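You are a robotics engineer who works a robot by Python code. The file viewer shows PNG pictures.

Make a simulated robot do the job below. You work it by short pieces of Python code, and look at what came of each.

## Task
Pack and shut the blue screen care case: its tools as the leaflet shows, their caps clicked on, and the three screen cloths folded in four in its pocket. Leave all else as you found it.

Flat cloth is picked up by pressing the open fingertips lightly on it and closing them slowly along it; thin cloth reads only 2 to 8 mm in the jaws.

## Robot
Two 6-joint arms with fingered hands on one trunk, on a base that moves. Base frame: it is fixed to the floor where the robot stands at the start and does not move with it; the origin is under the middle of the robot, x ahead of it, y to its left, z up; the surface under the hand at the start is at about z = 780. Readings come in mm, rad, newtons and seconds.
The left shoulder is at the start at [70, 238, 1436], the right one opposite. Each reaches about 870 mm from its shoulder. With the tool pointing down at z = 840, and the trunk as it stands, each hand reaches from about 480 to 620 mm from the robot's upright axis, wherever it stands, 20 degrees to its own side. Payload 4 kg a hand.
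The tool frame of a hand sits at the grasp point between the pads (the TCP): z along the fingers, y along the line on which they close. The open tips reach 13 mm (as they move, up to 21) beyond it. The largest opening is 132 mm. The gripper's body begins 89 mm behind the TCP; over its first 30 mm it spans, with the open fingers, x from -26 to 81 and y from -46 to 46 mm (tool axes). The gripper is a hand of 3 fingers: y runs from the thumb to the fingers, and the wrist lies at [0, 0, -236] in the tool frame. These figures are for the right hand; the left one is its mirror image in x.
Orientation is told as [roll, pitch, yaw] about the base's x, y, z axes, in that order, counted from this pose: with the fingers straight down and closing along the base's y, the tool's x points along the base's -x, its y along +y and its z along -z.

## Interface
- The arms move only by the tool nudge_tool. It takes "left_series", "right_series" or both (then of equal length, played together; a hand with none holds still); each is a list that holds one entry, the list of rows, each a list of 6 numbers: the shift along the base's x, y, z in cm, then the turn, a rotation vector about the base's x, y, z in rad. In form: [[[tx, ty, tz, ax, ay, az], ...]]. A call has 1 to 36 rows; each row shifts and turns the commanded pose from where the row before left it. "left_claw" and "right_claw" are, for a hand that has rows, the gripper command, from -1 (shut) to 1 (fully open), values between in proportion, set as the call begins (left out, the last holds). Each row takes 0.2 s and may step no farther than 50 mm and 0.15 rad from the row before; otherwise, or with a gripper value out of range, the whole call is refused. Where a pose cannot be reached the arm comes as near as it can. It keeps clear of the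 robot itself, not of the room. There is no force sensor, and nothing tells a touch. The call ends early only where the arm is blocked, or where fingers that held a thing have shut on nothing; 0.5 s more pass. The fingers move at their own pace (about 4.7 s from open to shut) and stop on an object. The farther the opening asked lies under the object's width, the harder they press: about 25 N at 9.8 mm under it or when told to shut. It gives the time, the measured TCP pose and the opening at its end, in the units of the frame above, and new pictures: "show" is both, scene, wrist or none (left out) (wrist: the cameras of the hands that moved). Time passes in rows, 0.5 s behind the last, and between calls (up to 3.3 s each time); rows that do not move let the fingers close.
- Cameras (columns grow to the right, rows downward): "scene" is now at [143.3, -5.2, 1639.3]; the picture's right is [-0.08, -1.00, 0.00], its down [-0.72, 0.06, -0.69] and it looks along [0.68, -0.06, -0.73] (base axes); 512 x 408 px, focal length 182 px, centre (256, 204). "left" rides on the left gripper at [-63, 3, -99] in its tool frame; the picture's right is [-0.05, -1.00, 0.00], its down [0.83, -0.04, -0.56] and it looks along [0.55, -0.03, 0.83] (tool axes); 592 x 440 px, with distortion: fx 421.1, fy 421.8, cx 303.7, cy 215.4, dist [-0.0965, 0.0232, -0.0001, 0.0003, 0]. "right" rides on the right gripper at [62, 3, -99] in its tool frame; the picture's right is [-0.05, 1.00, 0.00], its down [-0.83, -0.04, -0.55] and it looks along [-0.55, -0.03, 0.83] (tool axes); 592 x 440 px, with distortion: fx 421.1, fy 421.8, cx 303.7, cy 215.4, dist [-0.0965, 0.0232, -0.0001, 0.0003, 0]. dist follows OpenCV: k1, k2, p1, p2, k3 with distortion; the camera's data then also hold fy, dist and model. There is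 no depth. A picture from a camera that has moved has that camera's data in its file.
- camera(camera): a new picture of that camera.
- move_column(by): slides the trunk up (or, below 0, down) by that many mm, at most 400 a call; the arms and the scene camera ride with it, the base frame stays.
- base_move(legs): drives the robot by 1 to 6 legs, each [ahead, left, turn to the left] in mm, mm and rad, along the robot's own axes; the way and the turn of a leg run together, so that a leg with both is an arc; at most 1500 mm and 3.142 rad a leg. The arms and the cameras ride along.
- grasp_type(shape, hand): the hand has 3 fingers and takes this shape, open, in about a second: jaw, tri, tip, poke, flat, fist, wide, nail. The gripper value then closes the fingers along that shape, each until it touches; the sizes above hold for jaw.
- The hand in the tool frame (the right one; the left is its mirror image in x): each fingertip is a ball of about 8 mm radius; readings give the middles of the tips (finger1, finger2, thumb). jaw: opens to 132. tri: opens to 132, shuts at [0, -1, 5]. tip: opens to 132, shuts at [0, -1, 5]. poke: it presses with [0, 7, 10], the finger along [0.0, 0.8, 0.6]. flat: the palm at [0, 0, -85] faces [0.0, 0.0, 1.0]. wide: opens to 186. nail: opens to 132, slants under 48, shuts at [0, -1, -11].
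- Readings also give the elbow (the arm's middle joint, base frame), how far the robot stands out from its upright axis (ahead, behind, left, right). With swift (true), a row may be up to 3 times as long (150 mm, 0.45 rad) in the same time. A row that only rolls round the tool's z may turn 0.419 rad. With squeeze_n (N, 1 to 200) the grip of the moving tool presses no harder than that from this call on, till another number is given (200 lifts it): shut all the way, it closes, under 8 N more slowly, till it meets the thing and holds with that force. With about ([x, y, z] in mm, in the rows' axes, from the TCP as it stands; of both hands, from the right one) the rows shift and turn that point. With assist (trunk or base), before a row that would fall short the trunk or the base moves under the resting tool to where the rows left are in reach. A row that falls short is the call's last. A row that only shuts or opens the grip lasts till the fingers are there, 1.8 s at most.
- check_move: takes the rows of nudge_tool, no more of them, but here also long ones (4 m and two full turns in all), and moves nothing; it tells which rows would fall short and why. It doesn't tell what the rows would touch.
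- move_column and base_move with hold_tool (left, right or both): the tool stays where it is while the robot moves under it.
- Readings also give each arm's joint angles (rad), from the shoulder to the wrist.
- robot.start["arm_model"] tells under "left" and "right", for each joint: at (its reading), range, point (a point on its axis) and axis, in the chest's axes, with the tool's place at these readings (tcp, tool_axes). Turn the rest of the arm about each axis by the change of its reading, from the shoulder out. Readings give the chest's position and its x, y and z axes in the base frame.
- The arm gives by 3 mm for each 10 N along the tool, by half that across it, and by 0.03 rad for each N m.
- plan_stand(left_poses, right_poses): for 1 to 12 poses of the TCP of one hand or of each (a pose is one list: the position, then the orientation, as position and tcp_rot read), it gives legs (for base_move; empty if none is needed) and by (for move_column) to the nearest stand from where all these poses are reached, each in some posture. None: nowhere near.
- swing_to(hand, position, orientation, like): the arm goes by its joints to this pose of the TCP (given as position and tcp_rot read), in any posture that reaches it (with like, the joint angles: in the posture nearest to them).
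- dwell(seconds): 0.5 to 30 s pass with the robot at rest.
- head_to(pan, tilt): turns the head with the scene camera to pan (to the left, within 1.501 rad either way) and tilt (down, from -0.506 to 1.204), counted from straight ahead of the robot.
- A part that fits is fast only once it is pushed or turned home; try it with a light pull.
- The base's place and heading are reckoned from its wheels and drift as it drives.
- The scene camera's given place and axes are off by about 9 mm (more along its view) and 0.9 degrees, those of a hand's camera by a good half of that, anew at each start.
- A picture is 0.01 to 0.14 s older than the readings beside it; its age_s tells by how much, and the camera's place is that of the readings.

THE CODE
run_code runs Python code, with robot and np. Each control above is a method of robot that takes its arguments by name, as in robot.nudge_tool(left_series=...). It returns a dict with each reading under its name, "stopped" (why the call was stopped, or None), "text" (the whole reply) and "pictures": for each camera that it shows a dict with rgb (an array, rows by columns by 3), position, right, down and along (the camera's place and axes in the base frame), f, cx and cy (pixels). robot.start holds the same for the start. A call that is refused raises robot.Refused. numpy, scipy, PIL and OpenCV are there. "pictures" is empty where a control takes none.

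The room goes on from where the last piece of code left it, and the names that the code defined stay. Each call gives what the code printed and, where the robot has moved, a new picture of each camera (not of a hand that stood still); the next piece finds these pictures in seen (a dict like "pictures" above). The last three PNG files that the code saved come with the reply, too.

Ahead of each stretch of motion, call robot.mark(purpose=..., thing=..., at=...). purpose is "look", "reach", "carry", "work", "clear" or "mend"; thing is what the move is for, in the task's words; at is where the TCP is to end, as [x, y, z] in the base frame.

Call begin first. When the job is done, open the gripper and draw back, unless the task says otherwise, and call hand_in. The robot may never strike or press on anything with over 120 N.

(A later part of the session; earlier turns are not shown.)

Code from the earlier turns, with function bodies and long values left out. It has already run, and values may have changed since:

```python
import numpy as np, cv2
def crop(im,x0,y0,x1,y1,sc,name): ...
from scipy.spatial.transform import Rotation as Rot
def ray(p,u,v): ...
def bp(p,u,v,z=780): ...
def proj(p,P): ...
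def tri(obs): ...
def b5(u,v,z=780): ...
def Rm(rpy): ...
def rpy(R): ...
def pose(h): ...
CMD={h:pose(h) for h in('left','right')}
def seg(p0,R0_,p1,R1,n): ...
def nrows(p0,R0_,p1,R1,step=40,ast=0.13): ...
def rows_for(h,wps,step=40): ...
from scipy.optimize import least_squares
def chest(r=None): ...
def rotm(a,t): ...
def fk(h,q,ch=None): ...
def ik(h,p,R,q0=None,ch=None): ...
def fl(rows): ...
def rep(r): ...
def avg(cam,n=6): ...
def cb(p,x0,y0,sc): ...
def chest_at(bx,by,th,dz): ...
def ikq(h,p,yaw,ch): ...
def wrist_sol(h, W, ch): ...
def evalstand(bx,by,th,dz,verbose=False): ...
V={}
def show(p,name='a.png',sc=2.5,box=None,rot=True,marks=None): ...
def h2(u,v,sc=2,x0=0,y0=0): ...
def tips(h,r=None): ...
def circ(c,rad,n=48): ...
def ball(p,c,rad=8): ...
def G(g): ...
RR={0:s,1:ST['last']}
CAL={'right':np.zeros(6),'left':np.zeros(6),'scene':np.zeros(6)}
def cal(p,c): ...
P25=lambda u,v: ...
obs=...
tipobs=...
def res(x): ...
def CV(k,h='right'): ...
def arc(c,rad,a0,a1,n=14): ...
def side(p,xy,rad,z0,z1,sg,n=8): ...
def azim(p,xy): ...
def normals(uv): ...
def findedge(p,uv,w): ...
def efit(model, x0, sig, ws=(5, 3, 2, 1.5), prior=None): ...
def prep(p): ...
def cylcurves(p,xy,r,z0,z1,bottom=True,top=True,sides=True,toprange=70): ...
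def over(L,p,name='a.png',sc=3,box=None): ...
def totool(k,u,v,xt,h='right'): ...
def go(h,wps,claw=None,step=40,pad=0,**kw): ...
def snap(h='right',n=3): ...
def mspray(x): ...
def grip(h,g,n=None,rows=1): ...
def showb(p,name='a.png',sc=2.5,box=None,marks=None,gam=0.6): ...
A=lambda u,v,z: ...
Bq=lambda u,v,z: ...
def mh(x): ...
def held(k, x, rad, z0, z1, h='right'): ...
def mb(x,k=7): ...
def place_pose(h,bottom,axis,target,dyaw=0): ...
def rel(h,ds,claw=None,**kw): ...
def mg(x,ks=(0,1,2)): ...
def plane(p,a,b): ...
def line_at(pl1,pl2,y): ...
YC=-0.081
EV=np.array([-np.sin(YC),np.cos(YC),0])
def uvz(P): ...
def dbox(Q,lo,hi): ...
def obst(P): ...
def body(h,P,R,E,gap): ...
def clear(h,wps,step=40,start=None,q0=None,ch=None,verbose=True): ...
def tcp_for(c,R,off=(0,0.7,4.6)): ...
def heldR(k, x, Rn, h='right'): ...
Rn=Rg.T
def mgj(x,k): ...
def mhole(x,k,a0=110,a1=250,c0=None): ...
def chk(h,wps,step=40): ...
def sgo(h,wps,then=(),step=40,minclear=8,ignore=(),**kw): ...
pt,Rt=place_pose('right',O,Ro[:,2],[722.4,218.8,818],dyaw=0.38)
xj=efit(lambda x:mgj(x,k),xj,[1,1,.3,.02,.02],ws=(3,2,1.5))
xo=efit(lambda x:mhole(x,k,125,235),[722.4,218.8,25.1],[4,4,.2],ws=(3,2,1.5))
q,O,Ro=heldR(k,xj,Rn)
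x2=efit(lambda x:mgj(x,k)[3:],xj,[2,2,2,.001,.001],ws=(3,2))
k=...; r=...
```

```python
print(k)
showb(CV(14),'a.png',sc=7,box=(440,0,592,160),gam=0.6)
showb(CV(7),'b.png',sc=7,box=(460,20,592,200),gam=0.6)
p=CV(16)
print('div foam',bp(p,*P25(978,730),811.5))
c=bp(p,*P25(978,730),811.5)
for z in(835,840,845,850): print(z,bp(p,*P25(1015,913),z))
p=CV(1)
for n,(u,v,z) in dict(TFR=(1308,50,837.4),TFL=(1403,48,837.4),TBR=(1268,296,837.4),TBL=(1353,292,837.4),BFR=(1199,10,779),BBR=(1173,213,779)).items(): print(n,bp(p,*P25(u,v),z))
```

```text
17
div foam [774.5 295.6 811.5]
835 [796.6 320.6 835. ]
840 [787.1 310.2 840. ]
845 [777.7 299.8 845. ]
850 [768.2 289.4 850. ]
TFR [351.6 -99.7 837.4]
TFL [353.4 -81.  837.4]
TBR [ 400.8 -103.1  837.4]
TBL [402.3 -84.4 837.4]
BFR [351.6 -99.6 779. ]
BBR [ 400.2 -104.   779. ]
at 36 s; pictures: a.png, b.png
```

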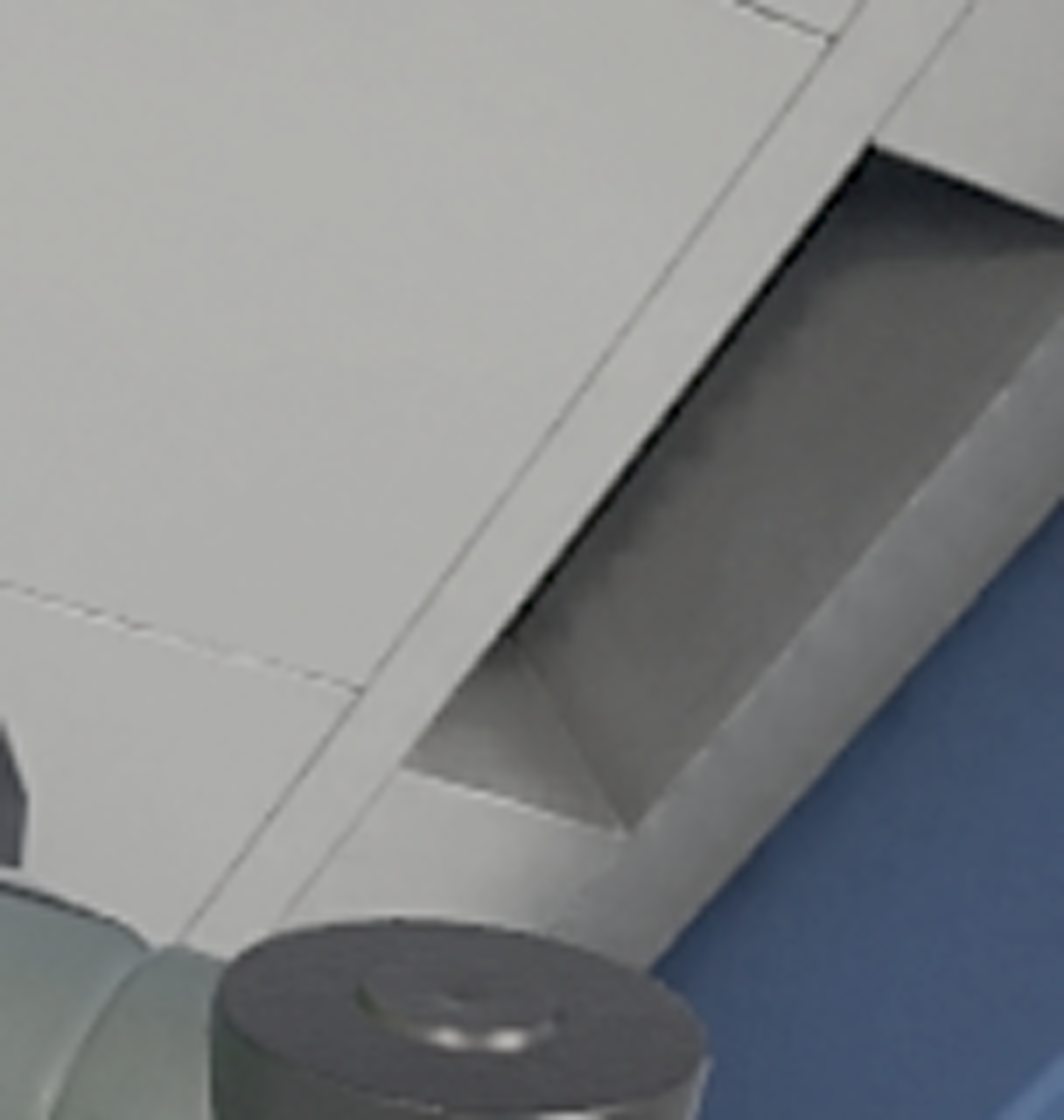

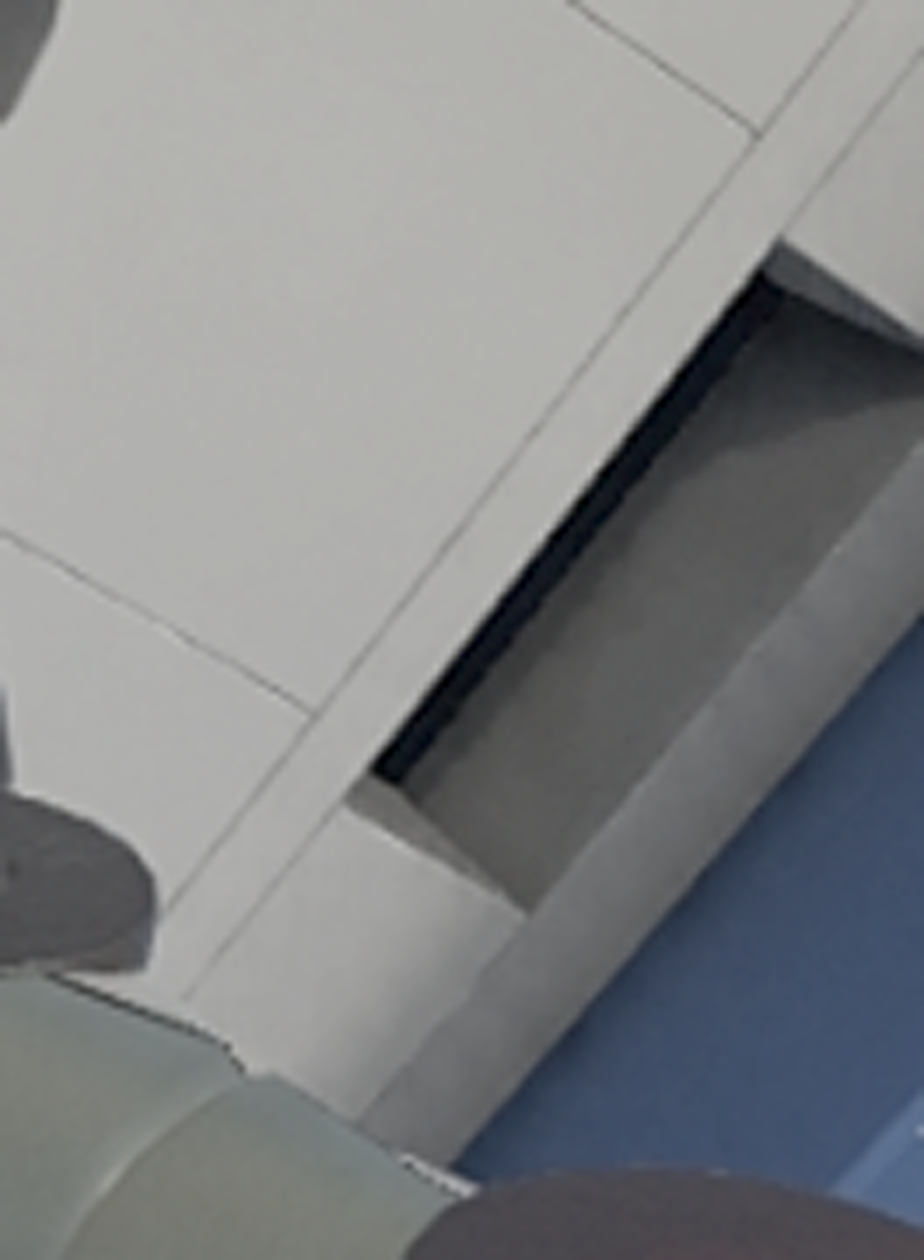

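```python
for n,a,b in [('FR',(872,143),(780,236)),('BR',(402,767),(345,803)),('BL',(627,831),(528,912))]:
    X,e=tri([(CV(14),*h2(*a,7,440,0)),(CV(7),*h2(*b,7,460,20))]);print(n,X,e,bp(CV(14),*h2(*a,7,440,0),811.5),bp(CV(7),*h2(*b,7,460,20),811.5))
print('div base',bp(CV(14),*h2(850,735,7,440,0),811.5),bp(CV(7),*h2(700,890,7,460,20),811.5))
for z in(840,846,850):print('div top',z,bp(CV(14),*h2(1000,1100,7,440,0),z),bp(CV(7),*h2(830,1195,7,460,20),z))
for o in ([0,0,YC+np.pi/2],[0,-0.3,YC+np.pi/2],[0,-0.45,YC+np.pi/2],[0,-0.6,YC+np.pi/2],[0,0,YC]):
    for z in(833,900):
        q,e=ik('right',np.array([675,281,z]),Rm(o));print(o,z,np.round(q,2).tolist(),round(e,1))
    q,e=ik('right',np.array([377,-92,830]),Rm(o));print('   pick',np.round(q,2).tolist(),round(e,1))
```

```text
FR [648.  271.1 812.6] [0.3, 0.3] [648.3 272.2 811.5] [648.  271.5 811.5]
BR [699.8 267.1 812.5] [0.1, 0.1] [700.4 267.9 811.5] [700.  267.7 811.5]
BL [701.9 288.9 811.7] [0.1, 0.1] [702.  289.1 811.5] [701.9 288.9 811.5]
div base [689.9 301.2 811.5] [694.3 301.9 811.5]
div top 840 [699.9 308.5 840. ] [706.6 307.4 840. ]
div top 846 [695.6 301.8 846. ] [705.2 301.7 846. ]
div top 850 [692.7 297.3 850. ] [704.2 297.9 850. ]
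[0, 0, 1.4897963267948966] 833 [0.84, -0.28, 0.0, 0.19, -0.21, -1.04, -2.42] 5.0
[0, 0, 1.4897963267948966] 900 [0.62, -0.32, 0.0, 0.79, -0.26, -1.44, -2.51] 0.0
   pick [-0.77, 0.39, 0.0, 2.01, 0.3, -1.22, -2.56] 0.0
[0, -0.3, 1.4897963267948966] 833 [0.53, -0.19, 0.0, 0.73, 0.11, -1.12, -2.68] 0.0
[0, -0.3, 1.4897963267948966] 900 [0.45, -0.23, 0.0, 1.07, 0.06, -1.39, -2.65] 0.0
   pick [-0.87, 0.65, 0.0, 1.92, 0.8, -0.84, -2.68] 0.0
[0, -0.45, 1.4897963267948966] 833 [0.47, -0.14, 0.0, 0.8, 0.31, -1.08, -2.8] 0.0
[0, -0.45, 1.4897963267948966] 900 [0.39, -0.17, 0.0, 1.13, 0.25, -1.33, -2.72] 0.0
   pick [-0.89, 0.72, 0.0, 1.83, 1.14, -0.7, -2.92] 0.0
[0, -0.6, 1.4897963267948966] 833 [0.43, -0.09, 0.0, 0.81, 0.53, -1.03, -2.93] 0.0
[0, -0.6, 1.4897963267948966] 900 [0.35, -0.11, 0.0, 1.15, 0.46, -1.26, -2.8] 0.0
   pick [-0.9, 0.74, 0.0, 1.81, 1.29, -0.66, -3.0] 19.5
[0, 0, -0.081] 833 [0.84, -0.28, 0.0, 0.19, -0.21, -1.04, -0.85] 5.0
[0, 0, -0.081] 900 [0.62, -0.32, 0.0, 0.79, -0.26, -1.44, -0.94] 0.0
   pick [-0.77, 0.39, 0.0, 2.01, 0.3, -1.22, -0.99] 0.0
at 36 s; pictures: none, as the robot has not moved
```

```python
Rp=Rm([0,-0.42,-0.078+np.pi/2])
pp_=tcp_for([379,-90,827],Rp,(0,-0.5,4.6))
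P,R=pose('right')
w=[(P+[-3,-2,30],None,30),([690,190,905],[0,-0.32,0.75],40),([520,20,915],[0,-0.38,1.15],48),(pp_+[0,-18,45],Rp,42)]
print(chk('right',w+[(pp_,None),(pp_+[0,0,70],None),([560,130,925],None),([675,278,905],None),([675,278,835],None)]))
robot.mark(purpose='reach',thing='purple block',at=pp_.tolist())
r=sgo('right',w,then=[(pp_,None)],ignore=('case',),claw=G(64))
k=snap();print(k)
def box_edges(c,yaw,a,b,z0,z1):
    Rz=Rot.from_euler('z',yaw).as_matrix();f=lambda u,v,z:np.array([c[0],c[1],0])+Rz@[u,v,z];ln=lambda p,q:np.linspace(p,q,12)[1:-1]
    return dict(botR=ln(f(-a,-b,z0),f(a,-b,z0)),topL=ln(f(-a,b,z1),f(a,b,z1)),topR=ln(f(-a,-b,z1),f(a,-b,z1)),vFR=ln(f(-a,-b,z0),f(-a,-b,z1)),vBR=ln(f(a,-b,z0),f(a,-b,z1)),topF=ln(f(-a,-b,z1),f(-a,b,z1)),topB=ln(f(a,-b,z1),f(a,b,z1)),vFL=ln(f(-a,b,z0),f(-a,b,z1)),botF=ln(f(-a,-b,z0),f(-a,b,z0)))
def mp1(x):
    E=box_edges(x[:2],x[2],x[3],x[4],x[5],x[6]);return [(CV(1),E[n]) for n in('botR','topL','vBR','topB','vFL','botF')]+[(CV(2),E[n]) for n in('botR','vBR','topB')]
xp=efit(mp1,[377,-92,-0.078,25,9.6,779.5,837.4],[3,3,.05,2,2,.5,2],ws=(3,2,1.5));print(xp,xp[2])
def mp2(x,k):
    E=box_edges(x[:2],x[2],x[3],x[4],x[5],x[6]);return [(CV(k),E[n]) for n in('botR','topL','vFR','vBR','topF','topB')]
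xp2=efit(lambda x:mp2(x,k),xp+[2,2,0,0,0,0,0],[4,4,.05,.2,.2,.4,.4],ws=(10,5,3,1.5));print(xp2,xp2[2])
over(mp2(xp2,k),CV(k),sc=3,box=(130,0,530,300))
```

```text
every row is in reach
rows 17 ikerr 0.0 q [-0.89, 0.71, 0.0, 1.86, 1.06, -0.72, -2.86] near {'lid': (19, 0, 8), 'case': (21, 0, 6)}
left [405.2, 729.6, 1117.2] [-0.002, 0.002, 0.328] gap 131.8 | right [378.7, -110.1, 875.7] [-0.002, -0.421, 1.492] gap 63.4 | t 40.4 stopped None
18
rms 0.24
[376.6 -93.   -0.1  24.7   9.5 779.3 838.9] -0.08339857386799264
rms 0.44
[377.9 -89.3  -0.1  24.8   9.5 779.2 839. ] -0.07981603731135786
at 40 s; pictures: scene, right, a.png
```

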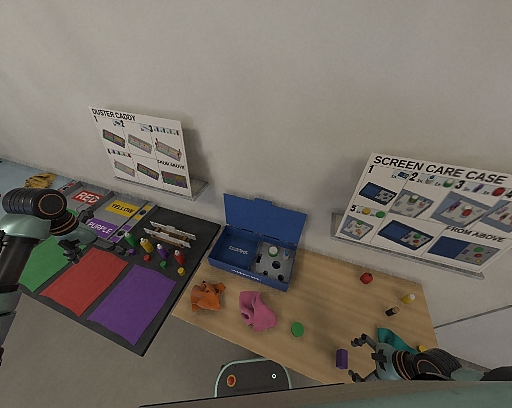

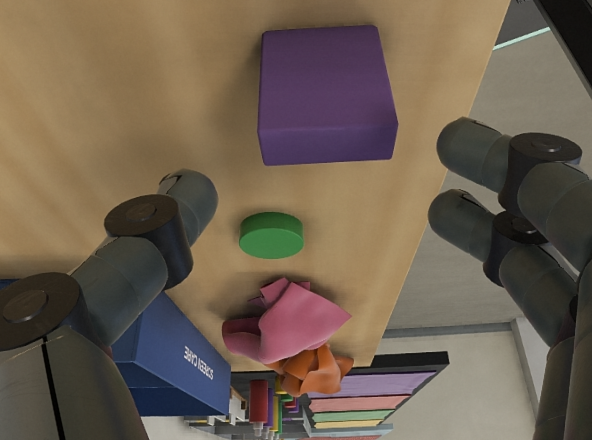

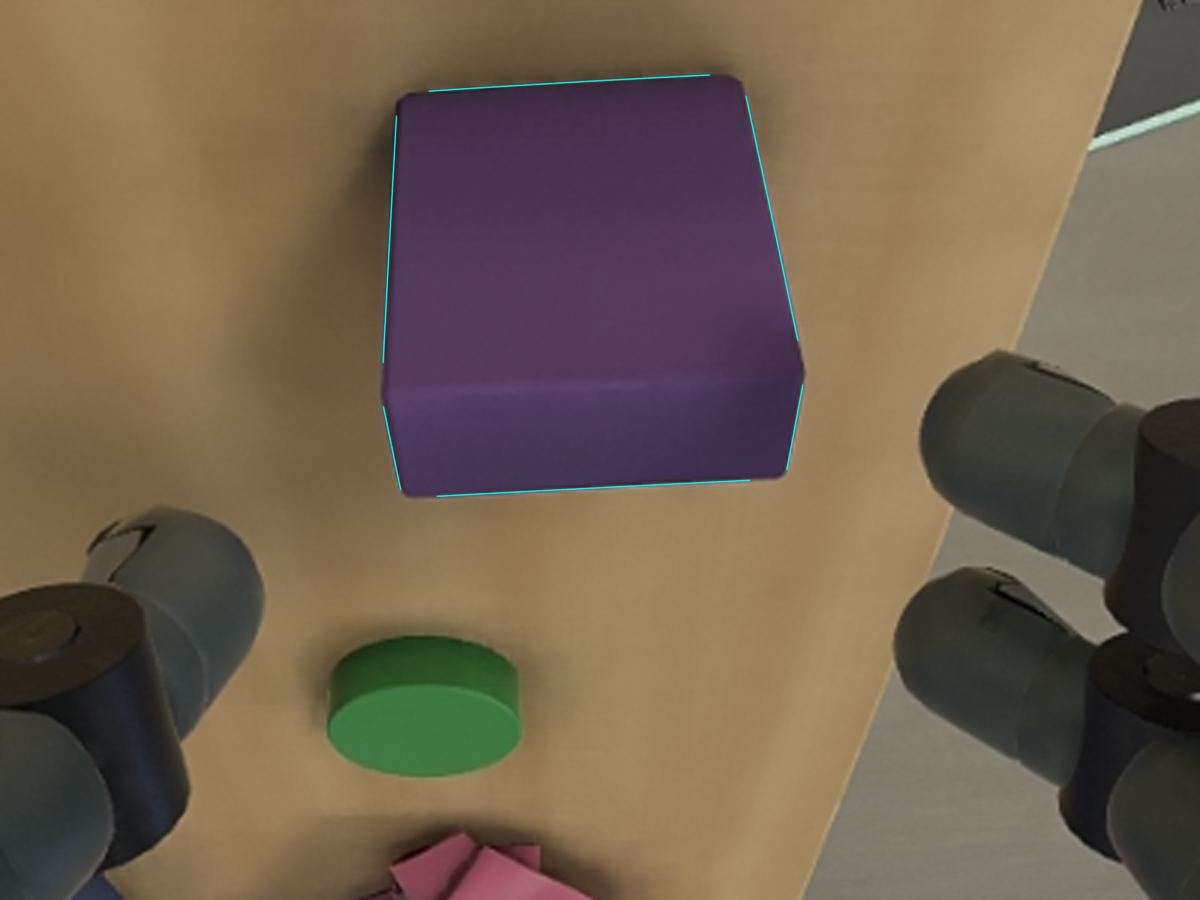

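```python
pp_=tcp_for([377.9,-89.6,828],Rp,(0,-0.3,4.8))
r=sgo('right',[(pp_+[0,-5,20],Rp,15),(pp_,None,11)])
r=grip('right',-1,10)
k=snap();print(k)
Pg,Rg=pose('right');Rn=Rg.T@Rot.from_euler('z',-0.08).as_matrix();x0p=np.r_[Rg.T@(np.array([377.9,-89.3,779.2])-Pg),0,0,0]
def mph(x,k):
    q,O,Ro=heldR(k,x,Rn);E=box_edges([0,0],0,24.8,9.5,0,59.8)
    return [(q,E['botR']),(q,E['topL']),(q,E['topF']),(q,E['topB']),(q,E['vFR'][:5]),(q,E['vBR'][:7])]
xk=efit(lambda x:mph(x,k),x0p,[2,2,1,.04,.04,.04],ws=(8,4,2,1.5));q,O,Ro=heldR(k,xk,Rn);print('bottom',O,'euler',Rot.from_matrix(Ro).as_euler('xyz')*57.3)
show(CV(k),sc=3,box=(130,0,530,300),marks=[O+c@Ro.T for q_,c in mph(xk,k)])
```

```text
rows 4 ikerr 0.0 q [-0.89, 0.71, 0.0, 1.86, 1.05, -0.73, -2.85] near {}
left [404.9, 729.9, 1117.2] [-0.002, 0.002, 0.328] gap 131.8 | right [376.9, -91.6, 831.9] [0.0, -0.421, 1.499] gap 63.4 | t 41.7 stopped None
left [405.0, 729.8, 1117.2] [-0.002, 0.002, 0.328] gap 131.8 | right [377.0, -91.7, 832.0] [0.0, -0.421, 1.499] gap 45.8 | t 43.1 stopped None
[[11.9, 31.8, 4.6], [-12.4, 31.4, 5.3], [-0.2, -30.8, 3.9]]
19
rms 0.54
bottom [377.3 -89.1 779.3] euler [ 0.5 -0.6 -4. ]
at 43 s; pictures: scene, right, a.png
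```

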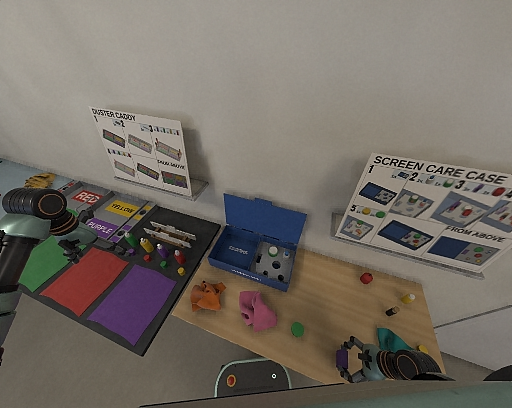

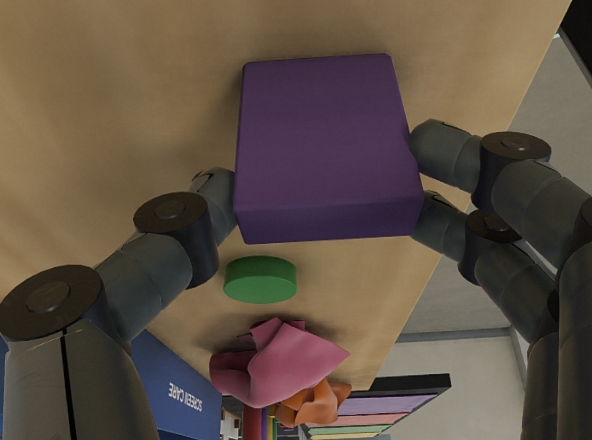

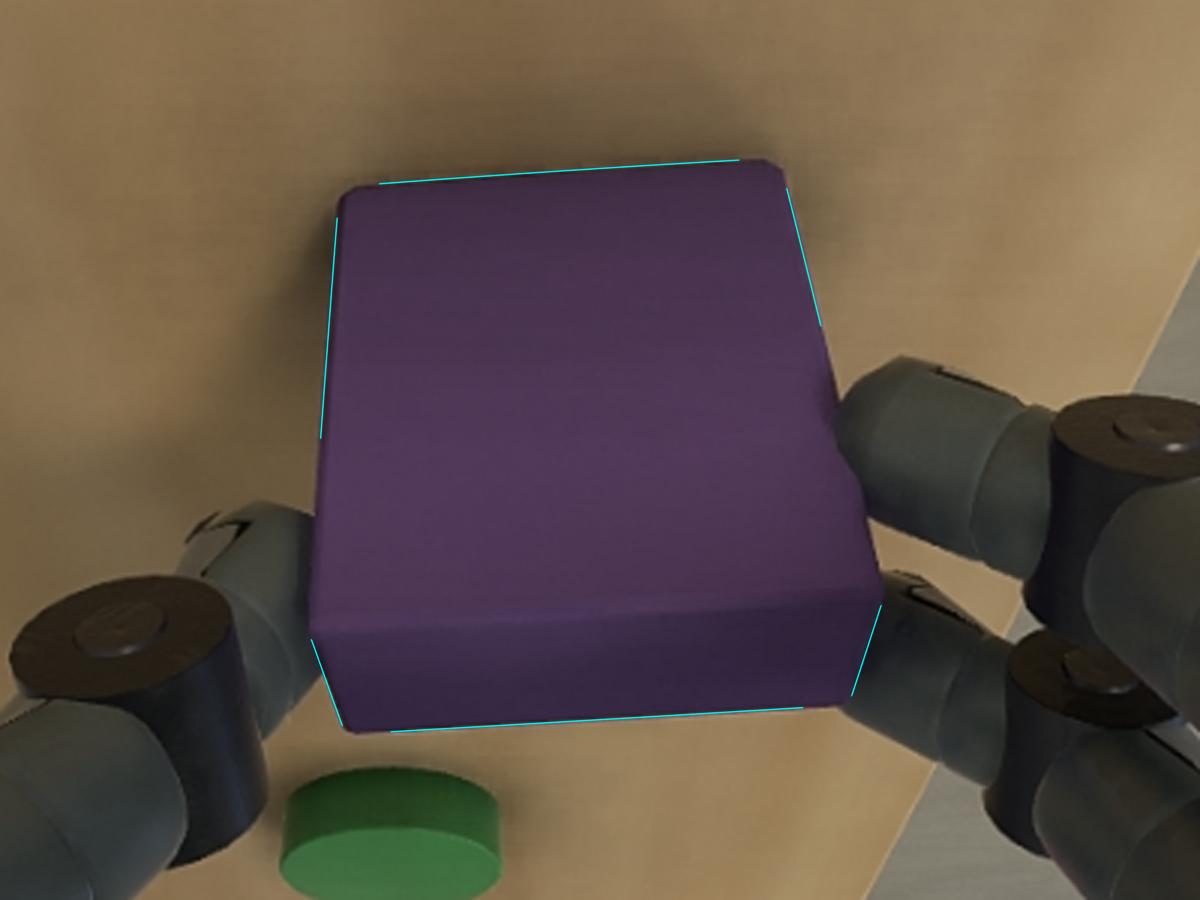

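```python
robot.mark(purpose='carry',thing='purple block',at=[675,278,838])
w=[(Pg+[0,0,16],None,16),([430,-30,905],None,42),([555,125,932],None,48),([655,252,925],None,42),([674.5,276,898],None,22),([674.8,277.7,880],None,18)]
r=sgo('right',w,then=[([675,278,838],None)],ignore=('case',))
k=snap();print(k,r['right_fingertips'])
xk=efit(lambda x:mph(x,k),xk,[2,2,1,.04,.04,.04],ws=(8,4,2,1.5));q,O,Ro=heldR(k,xk,Rn);print('bottom',O,'euler',Rot.from_matrix(Ro).as_euler('xyz')*57.3)
slot=np.array([[648.1,271.5,811.5],[700.1,267.6,811.5],[701.9,289,811.5],[649.9,292.9,811.5],[648.1,271.5,811.5]])
showb(CV(k),sc=4,box=(170,0,490,280),marks=[O+c@Ro.T for q_,c in mph(xk,k)]+[slot],gam=0.7)
```

```text
rows 19 ikerr 0.0 q [0.47, -0.15, 0.0, 0.81, 0.27, -1.12, -2.78] near {'case': (9, 18, 6)}
left [404.9, 730.8, 1116.8] [-0.002, 0.002, 0.328] gap 131.8 | right [675.0, 279.1, 879.2] [0.0, -0.421, 1.499] gap 45.8 | t 47.1 stopped None
20 [[11.9, 31.8, 4.6], [-12.4, 31.4, 5.3], [-0.2, -30.8, 3.9]]
rms 0.55
bottom [675.1 282.7 826.1] euler [ 0.4 -0.2 -3.7]
at 47 s; pictures: scene, right, a.png
```

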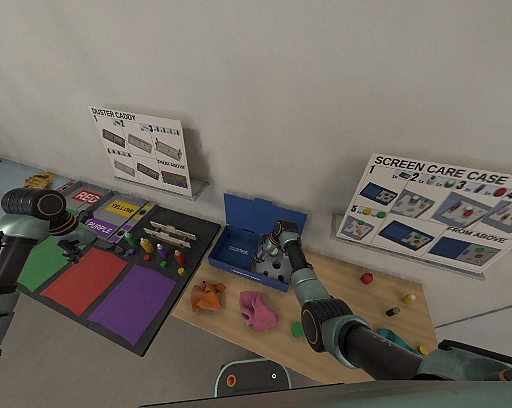

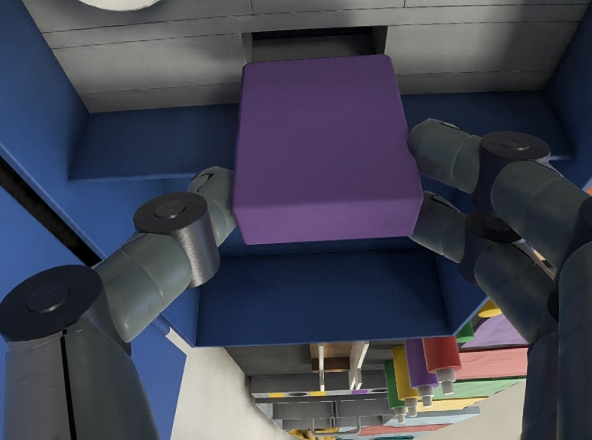

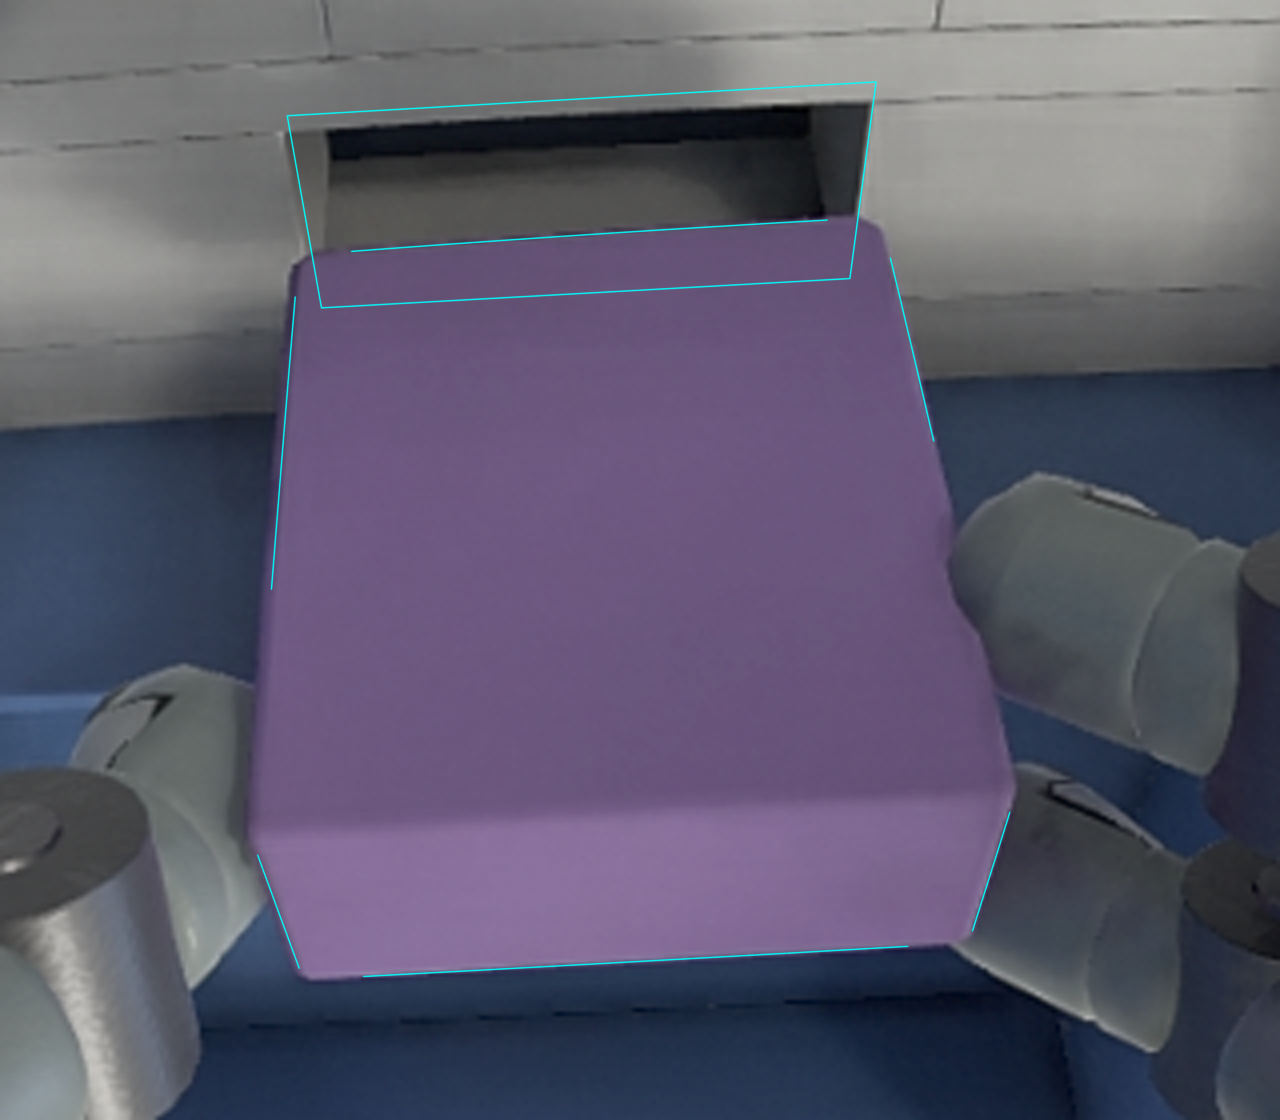

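```python
H4=lambda u,v:h2(u,v,4,170,0)
obs2=[('sA',6,*h2(1055,597,4,280,0)),('sA',7,*h2(760,136,7,460,20)),('sA',14,*h2(834,41,7,440,0)),('sA',20,*H4(937,29)),
('sB',7,*h2(314,717,7,460,20)),('sB',14,*h2(362,692,7,440,0)),('sB',20,*H4(331,57)),
('FR',6,*h2(1085,629,4,280,0)),('FR',7,*h2(780,236,7,460,20)),('FR',14,*h2(872,143,7,440,0)),('FR',20,*H4(873,102)),
('BR',7,*h2(345,803,7,460,20)),('BR',14,*h2(402,767,7,440,0)),('BR',20,*H4(283,133)),
('cT',6,*h2(96,490,4,280,220)),('cT',7,*P25(485,427)),('cT',8,161,224),('cT',9,155,247)]
allobs=obs+obs2
names=sorted({o[0] for o in allobs});ks=sorted({o[1] for o in allobs})
X0=np.array([tri([(CV(o[1]),o[2],o[3]) for o in allobs if o[0]==n])[0] for n in names])
def res(x):
    c=x[:6];X=x[6:6+3*len(names)].reshape(-1,3);D=x[6+3*len(names):].reshape(-1,6);r=list(c[:3]/4)+list(c[3:]/0.007)+list((D/[.5,.5,.4,.0015,.0015,.0015]).ravel())
    for n,k,u,v in allobs: r+=list((proj(cal(V[k],c+D[ks.index(k)]),X[names.index(n)])[0]-[u,v])/0.6)
    for k,i,u,v in tipobs: r+=list((proj(cal(V[k],c),tips('right',RR[k])[i])[0]-[u,v])/3)
    return np.array(r)
o=least_squares(res,np.r_[CAL['right'],X0.ravel(),np.zeros(6*len(ks))])
np.set_printoptions(precision=3);print(CAL['right'],o.x[:6],o.cost);np.set_printoptions(precision=1)
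XX=dict(zip(names,o.x[6:6+3*len(names)].reshape(-1,3)));print(XX)
CALold=CAL['right'].copy();CAL['right']=o.x[:6].copy()
zf=np.mean([XX[n][2] for n in('sA','sB','FR','BR')])
a,b=bp(CV(20),*H4(873,102),zf),bp(CV(20),*H4(283,133),zf);print(a,b,np.linalg.norm(a-b),np.degrees(np.arctan2(*(b-a)[1::-1])))
sc_=(a+b)/2+EV*10.9;print('slot centre',sc_)
xk=efit(lambda x:mph(x,20),xk,[3,3,2,.04,.04,.04],ws=(8,4,2,1.5));q,O,Ro=heldR(20,xk,Rn);print('bottom',O,'euler',Rot.from_matrix(Ro).as_euler('xyz')*57.3)
```

```text
[-6.402  2.044 -1.207 -0.002 -0.001  0.009] [-6.726  1.974 -1.553 -0.002  0.001  0.01 ] 11.734142883786465
{'BR': array([700.4, 269. , 811.1]), 'FR': array([647.9, 272.9, 811.7]), 'bt': array([ 577.2, -297.9,  850.3]), 'c1': array([ 404.2, -294. ,  791.4]), 'c2': array([ 522.4, -242.9,  782.6]), 'cT': array([763.8, 107.9, 857.7]), 'gt': array([ 622.7, -102.2,  833. ]), 'p1': array([ 401. , -102.4,  837.3]), 'p2': array([ 400.9, -102.7,  777.5]), 'sA': array([642.6, 266.5, 811.3]), 'sB': array([694.7, 262.2, 811.3]), 'st': array([ 434.6, -196. ,  844.8])}
[648.  273.5 811.3] [700.7 269.3 811.3] 52.901605554562515 -4.627708034471928
slot centre [675.2 282.3 811.3]
rms 0.54
bottom [674.9 282.4 826.3] euler [ 0.4 -0.  -3.6]
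at 47 s; pictures: none, as the robot has not moved
```

```python
r=rel('right',[[0.3,-0.4,-9,-0.005,0,-0.016],[0,0,-4],[0,0,-4],[0,0,-7],[0,0,-9],[0,0,-7]])
k=snap();print(k,r['right_fingertips'])
x2=efit(lambda x:mph(x,k)[1:4],xk,[2,2,2,.02,.02,.02],ws=(4,2,1.5));print(x2-xk);q,O,Ro=heldR(k,x2,Rn);print('bottom',O,'euler',Rot.from_matrix(Ro).as_euler('xyz')*57.3)
if np.abs(x2-xk)[:3].max()<1.5:
    robot.mark(purpose='clear',thing='purple block',at=[672,270,890])
    r=grip('right',G(58));k=snap()
```

```text
left [404.8, 730.8, 1116.8] [-0.003, 0.002, 0.328] gap 131.8 | right [675.6, 278.9, 841.2] [0.0, -0.419, 1.48] gap 42.2 | t 48.8 stopped None
21 [[11.3, 31.9, 4.8], [-11.8, 25.3, 4.7], [-0.6, -29.0, 4.4]]
rms 0.58
[-0.1 -0.7 -0.6  0.   0.  -0. ]
bottom [676.2 281.9 788.9] euler [ 0.6  0.2 -5.6]
left [405.0, 730.8, 1116.8] [-0.002, 0.002, 0.328] gap 131.8 | right [676.1, 278.1, 840.6] [0.0, -0.419, 1.482] gap 57.9 | t 50.5 stopped None
[[12.1, 37.4, 5.4], [-11.8, 37.2, 5.1], [0.6, -38.7, 4.2]]
at 51 s; pictures: scene, right
```

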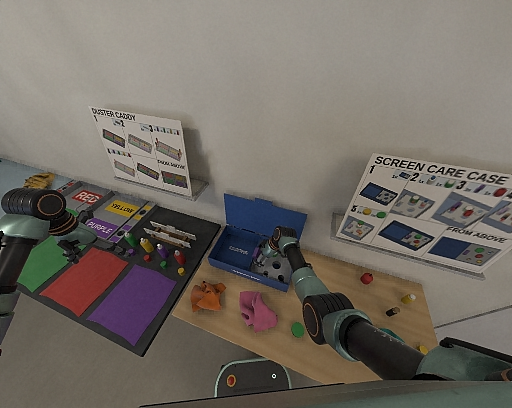

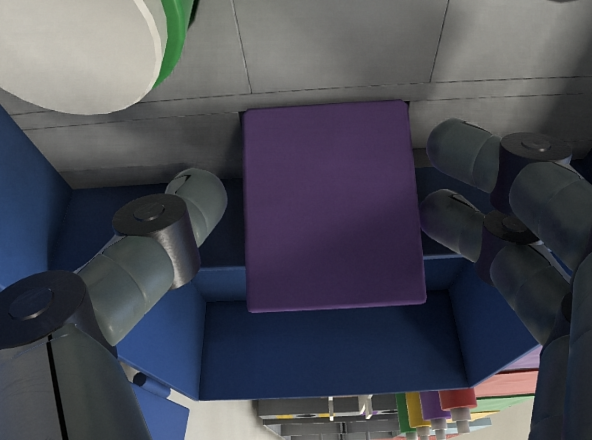

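```python
showb(CV(21),'a.png',sc=2.2,gam=0.7,marks=[slot+[0,1.7,0]]);showb(CV(22),'b.png',sc=2.2,gam=0.7,marks=[slot+[0,1.7,0]])
S4=avg('scene');crop(S4['rgb'],230,200,320,300,9,'c.png')
```

```text
at 51 s; pictures: a.png, b.png, c.png
```

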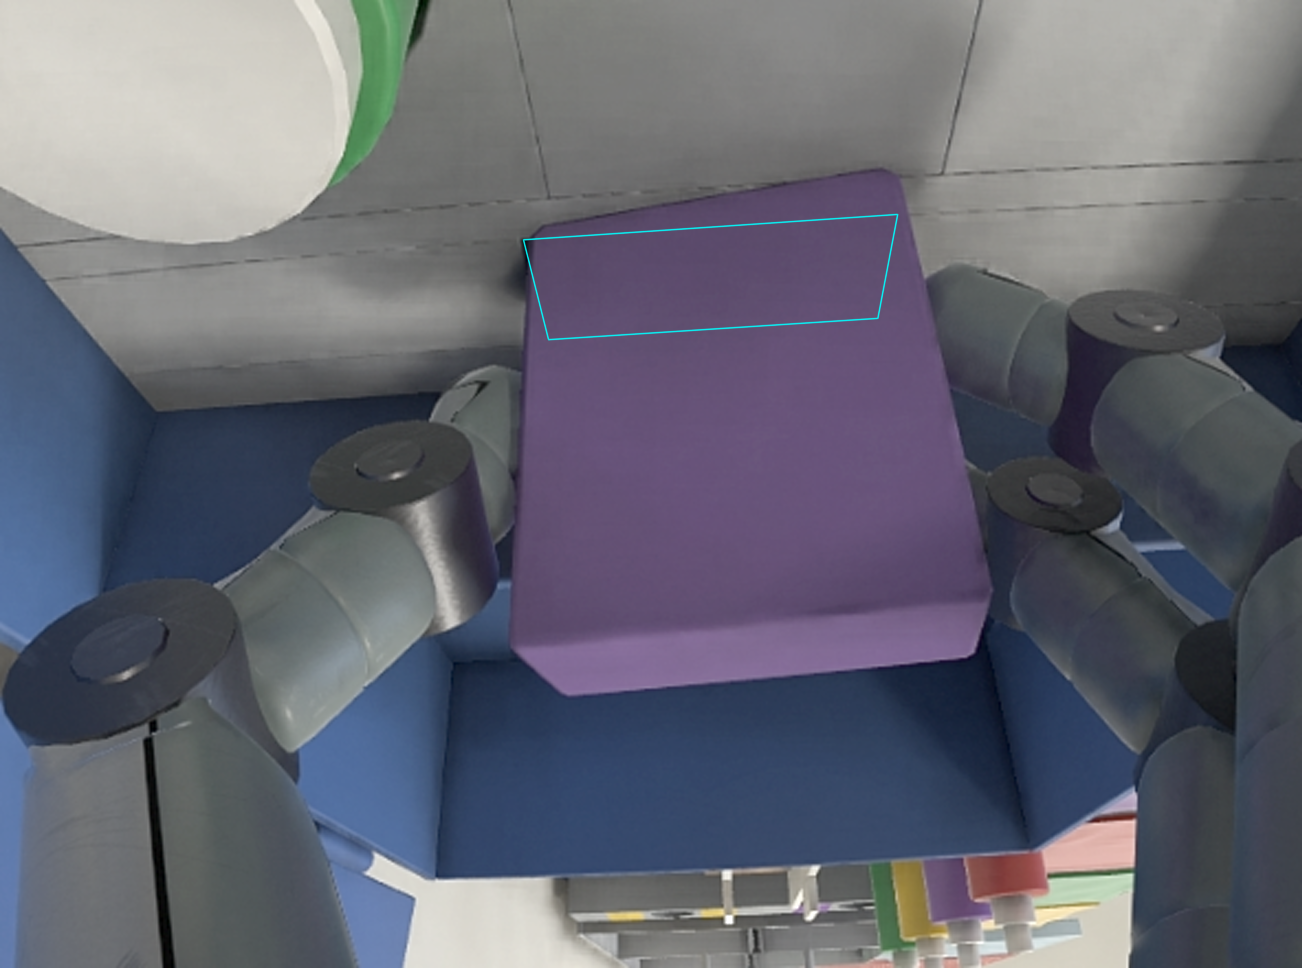

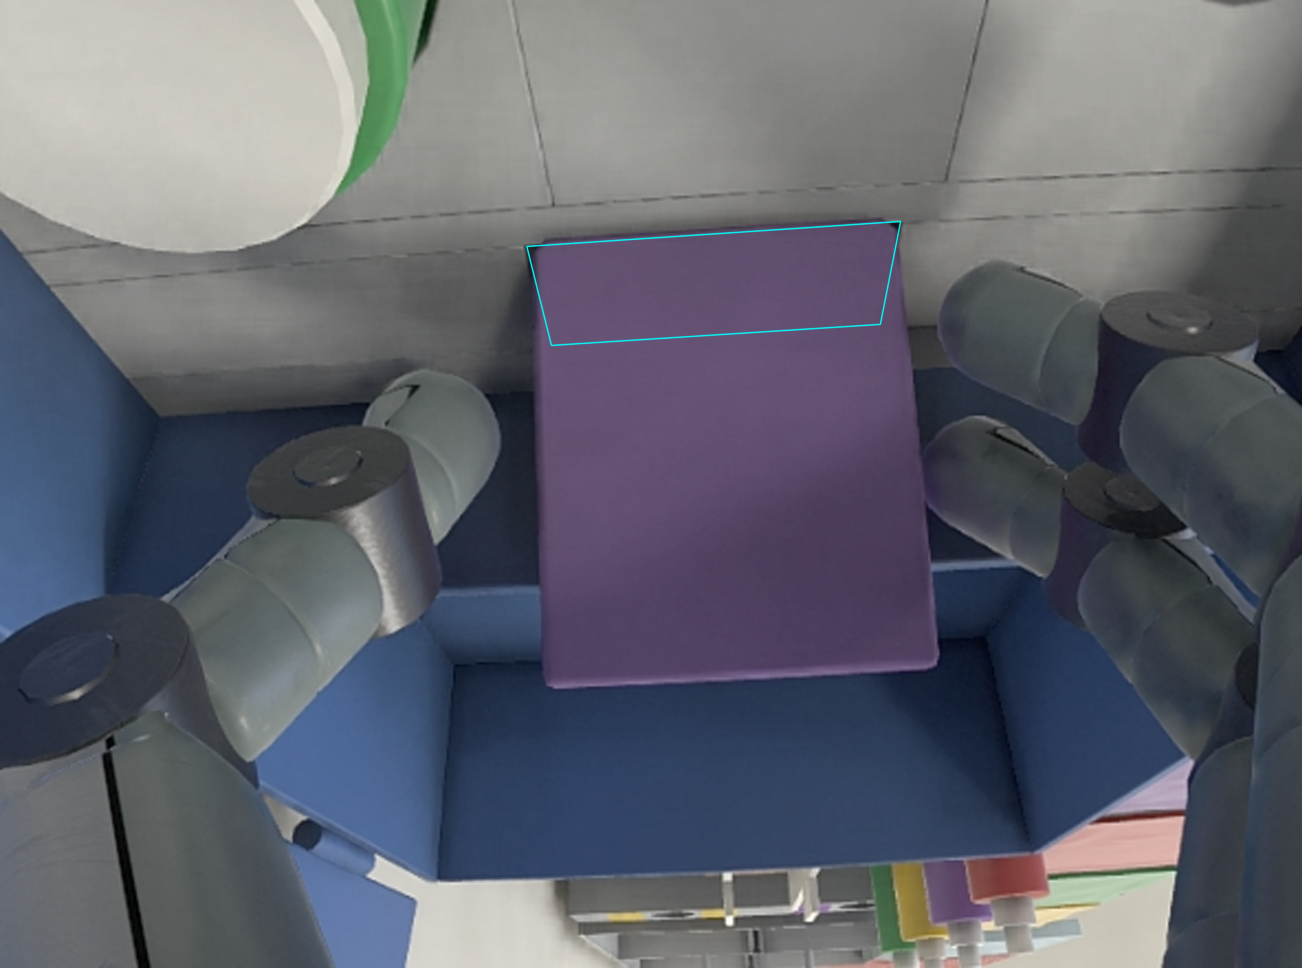

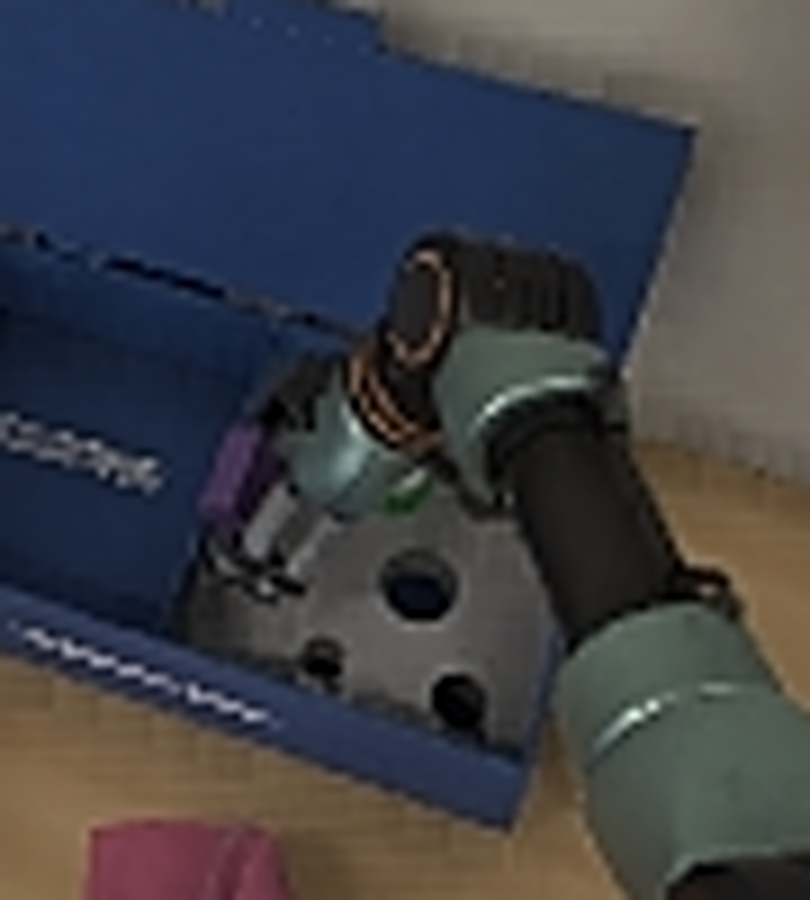

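```python
def fitbox(k,pts,x0):
    def f(x):
        Ro=Rot.from_euler('xyz',x[3:]).as_matrix();return np.concatenate([proj(CV(k),x[:3]+Ro@np.array(m))[0]-np.array(uv) for m,uv in pts])
    o=least_squares(f,x0,x_scale=[1,1,1,.02,.02,.02]);print(o.x[:3],np.degrees(o.x[3:]),o.fun);return o.x
Q=lambda u,v:h2(u,v,2.2)
x22=fitbox(22,[([25,-9.7,0],Q(531,239)),([-25,-9.7,0],Q(897,218)),([25,-9.7,60],Q(544,688)),([-25,-9.7,60],Q(939,666))],[675,282,808,-0.3,0,-0.08])
x21=fitbox(21,[([25,-9.7,0],Q(531,229)),([-25,-9.7,0],Q(898,166)),([25,-9.7,60],Q(511,652)),([-25,-9.7,60],Q(992,592)),([25,9.7,60],Q(564,696)),([-25,9.7,60],Q(977,656))],[675,282,808,0,0,-0.08])
def corners(x): 
    Ro=Rot.from_euler('xyz',x[3:]).as_matrix();return np.array([x[:3]+Ro@[a,b,c] for c in(0,60) for a in(-25,25) for b in(-9.7,9.7)])
print(corners(x22));print(corners(x21))
for kk in(20,21,22):
    pts={20:(H4(873,102),H4(283,133)),21:(Q(943,175),Q(550,197)),22:(Q(947,182),Q(554,205))}[kk]
    print(kk,[bp(CV(kk),*u,811.3) for u in pts])
showb(CV(22),'b.png',sc=6,box=(225,85,425,135),gam=0.6)
showb(CV(20),'a.png',sc=6,box=(215,15,425,110),gam=0.6)
```

```text
[674.6 278.1 808.9] [-23.3  -0.4  -5.4] [ 0.1 -0.1 -0.3 -0.1  0.1 -0.1  0.1  0.3]
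[673.  275.9 811. ] [-3.   0.2  3.9] [-0.1  0.6 -0.9 -0.4 -0.4 -1.6  0.8  1.6  0.5  0.3 -0.  -0.5]
[[648.9 271.5 812.5]
 [650.6 289.3 804.9]
 [698.7 266.8 812.9]
 [700.4 284.6 805.2]
 [650.7 295.2 867.7]
 [652.5 312.9 860. ]
 [700.5 290.5 868. ]
 [702.3 308.2 860.3]]
[[648.7 264.6 811.5]
 [647.4 283.9 810.5]
 [698.6 268.  811.4]
 [697.3 287.3 810.4]
 [648.7 267.7 871.4]
 [647.4 287.  870.4]
 [698.6 271.1 871.3]
 [697.3 290.4 870.3]]
20 [array([648. , 273.6, 811.3]), array([700.7, 269.3, 811.3])]
21 [array([642.3, 267.3, 811.3]), array([694.6, 262.7, 811.3])]
22 [array([642.2, 267.3, 811.3]), array([694.6, 262.9, 811.3])]
at 51 s; pictures: b.png, a.png
```

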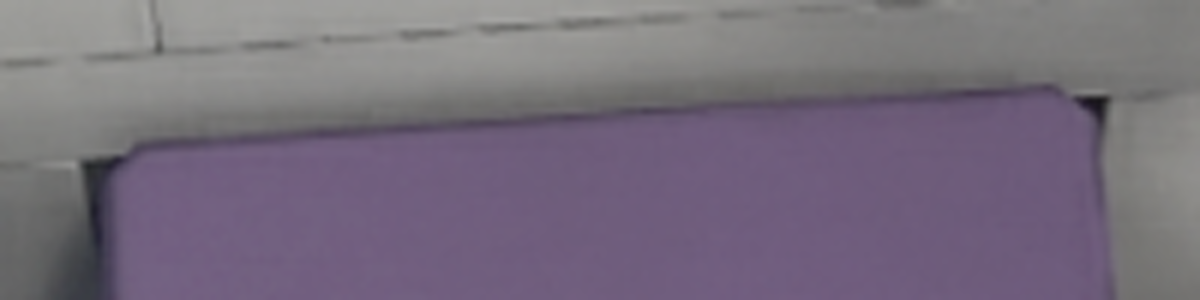

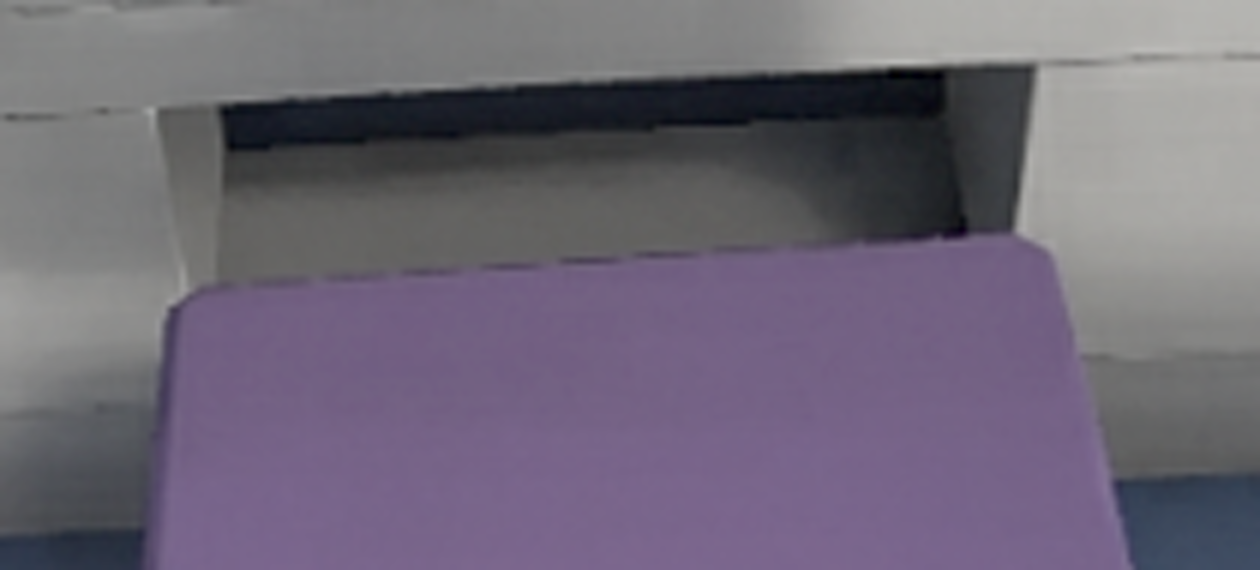

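```python
Ro=Rot.from_euler('xyz',x22[3:]).as_matrix();cg=x22[:3]+Ro@[0,0,47.5]
Rg=Rm([0,-0.35,-0.09+np.pi/2]);pg=tcp_for(cg,Rg,(0,0,4.8));print(cg,pg)
robot.mark(purpose='mend',thing='purple block',at=pg.tolist())
P,R=pose('right')
r=sgo('right',[(P+[0,3,14],None,15),(pg,Rg,8)],ignore=('case',))
k=snap();show(CV(k),'b.png',sc=2)
r=grip('right',-1,7)
k=snap();print(k);showb(CV(k),sc=4,box=(170,20,490,290),gam=0.7)
```

```text
[676.1 296.8 852.5] [676.  295.2 857. ]
rows 3 ikerr 0.0 q [0.5, -0.21, 0.0, 0.85, 0.13, -1.18, -2.68] near {'case': (25, 0, 6)}
left [405.6, 729.9, 1117.1] [-0.002, 0.002, 0.328] gap 131.8 | right [675.6, 290.6, 855.2] [-0.003, -0.34, 1.489] gap 57.6 | t 51.6 stopped None
left [405.2, 730.7, 1116.8] [-0.003, 0.002, 0.328] gap 131.8 | right [675.7, 294.3, 857.2] [-0.002, -0.347, 1.482] gap 45.4 | t 53.1 stopped None
[[11.5, 30.0, 4.7], [-12.2, 30.7, 5.2], [-0.2, -31.9, 4.1]]
24
at 53 s; pictures: scene, right, b.png, a.png
```

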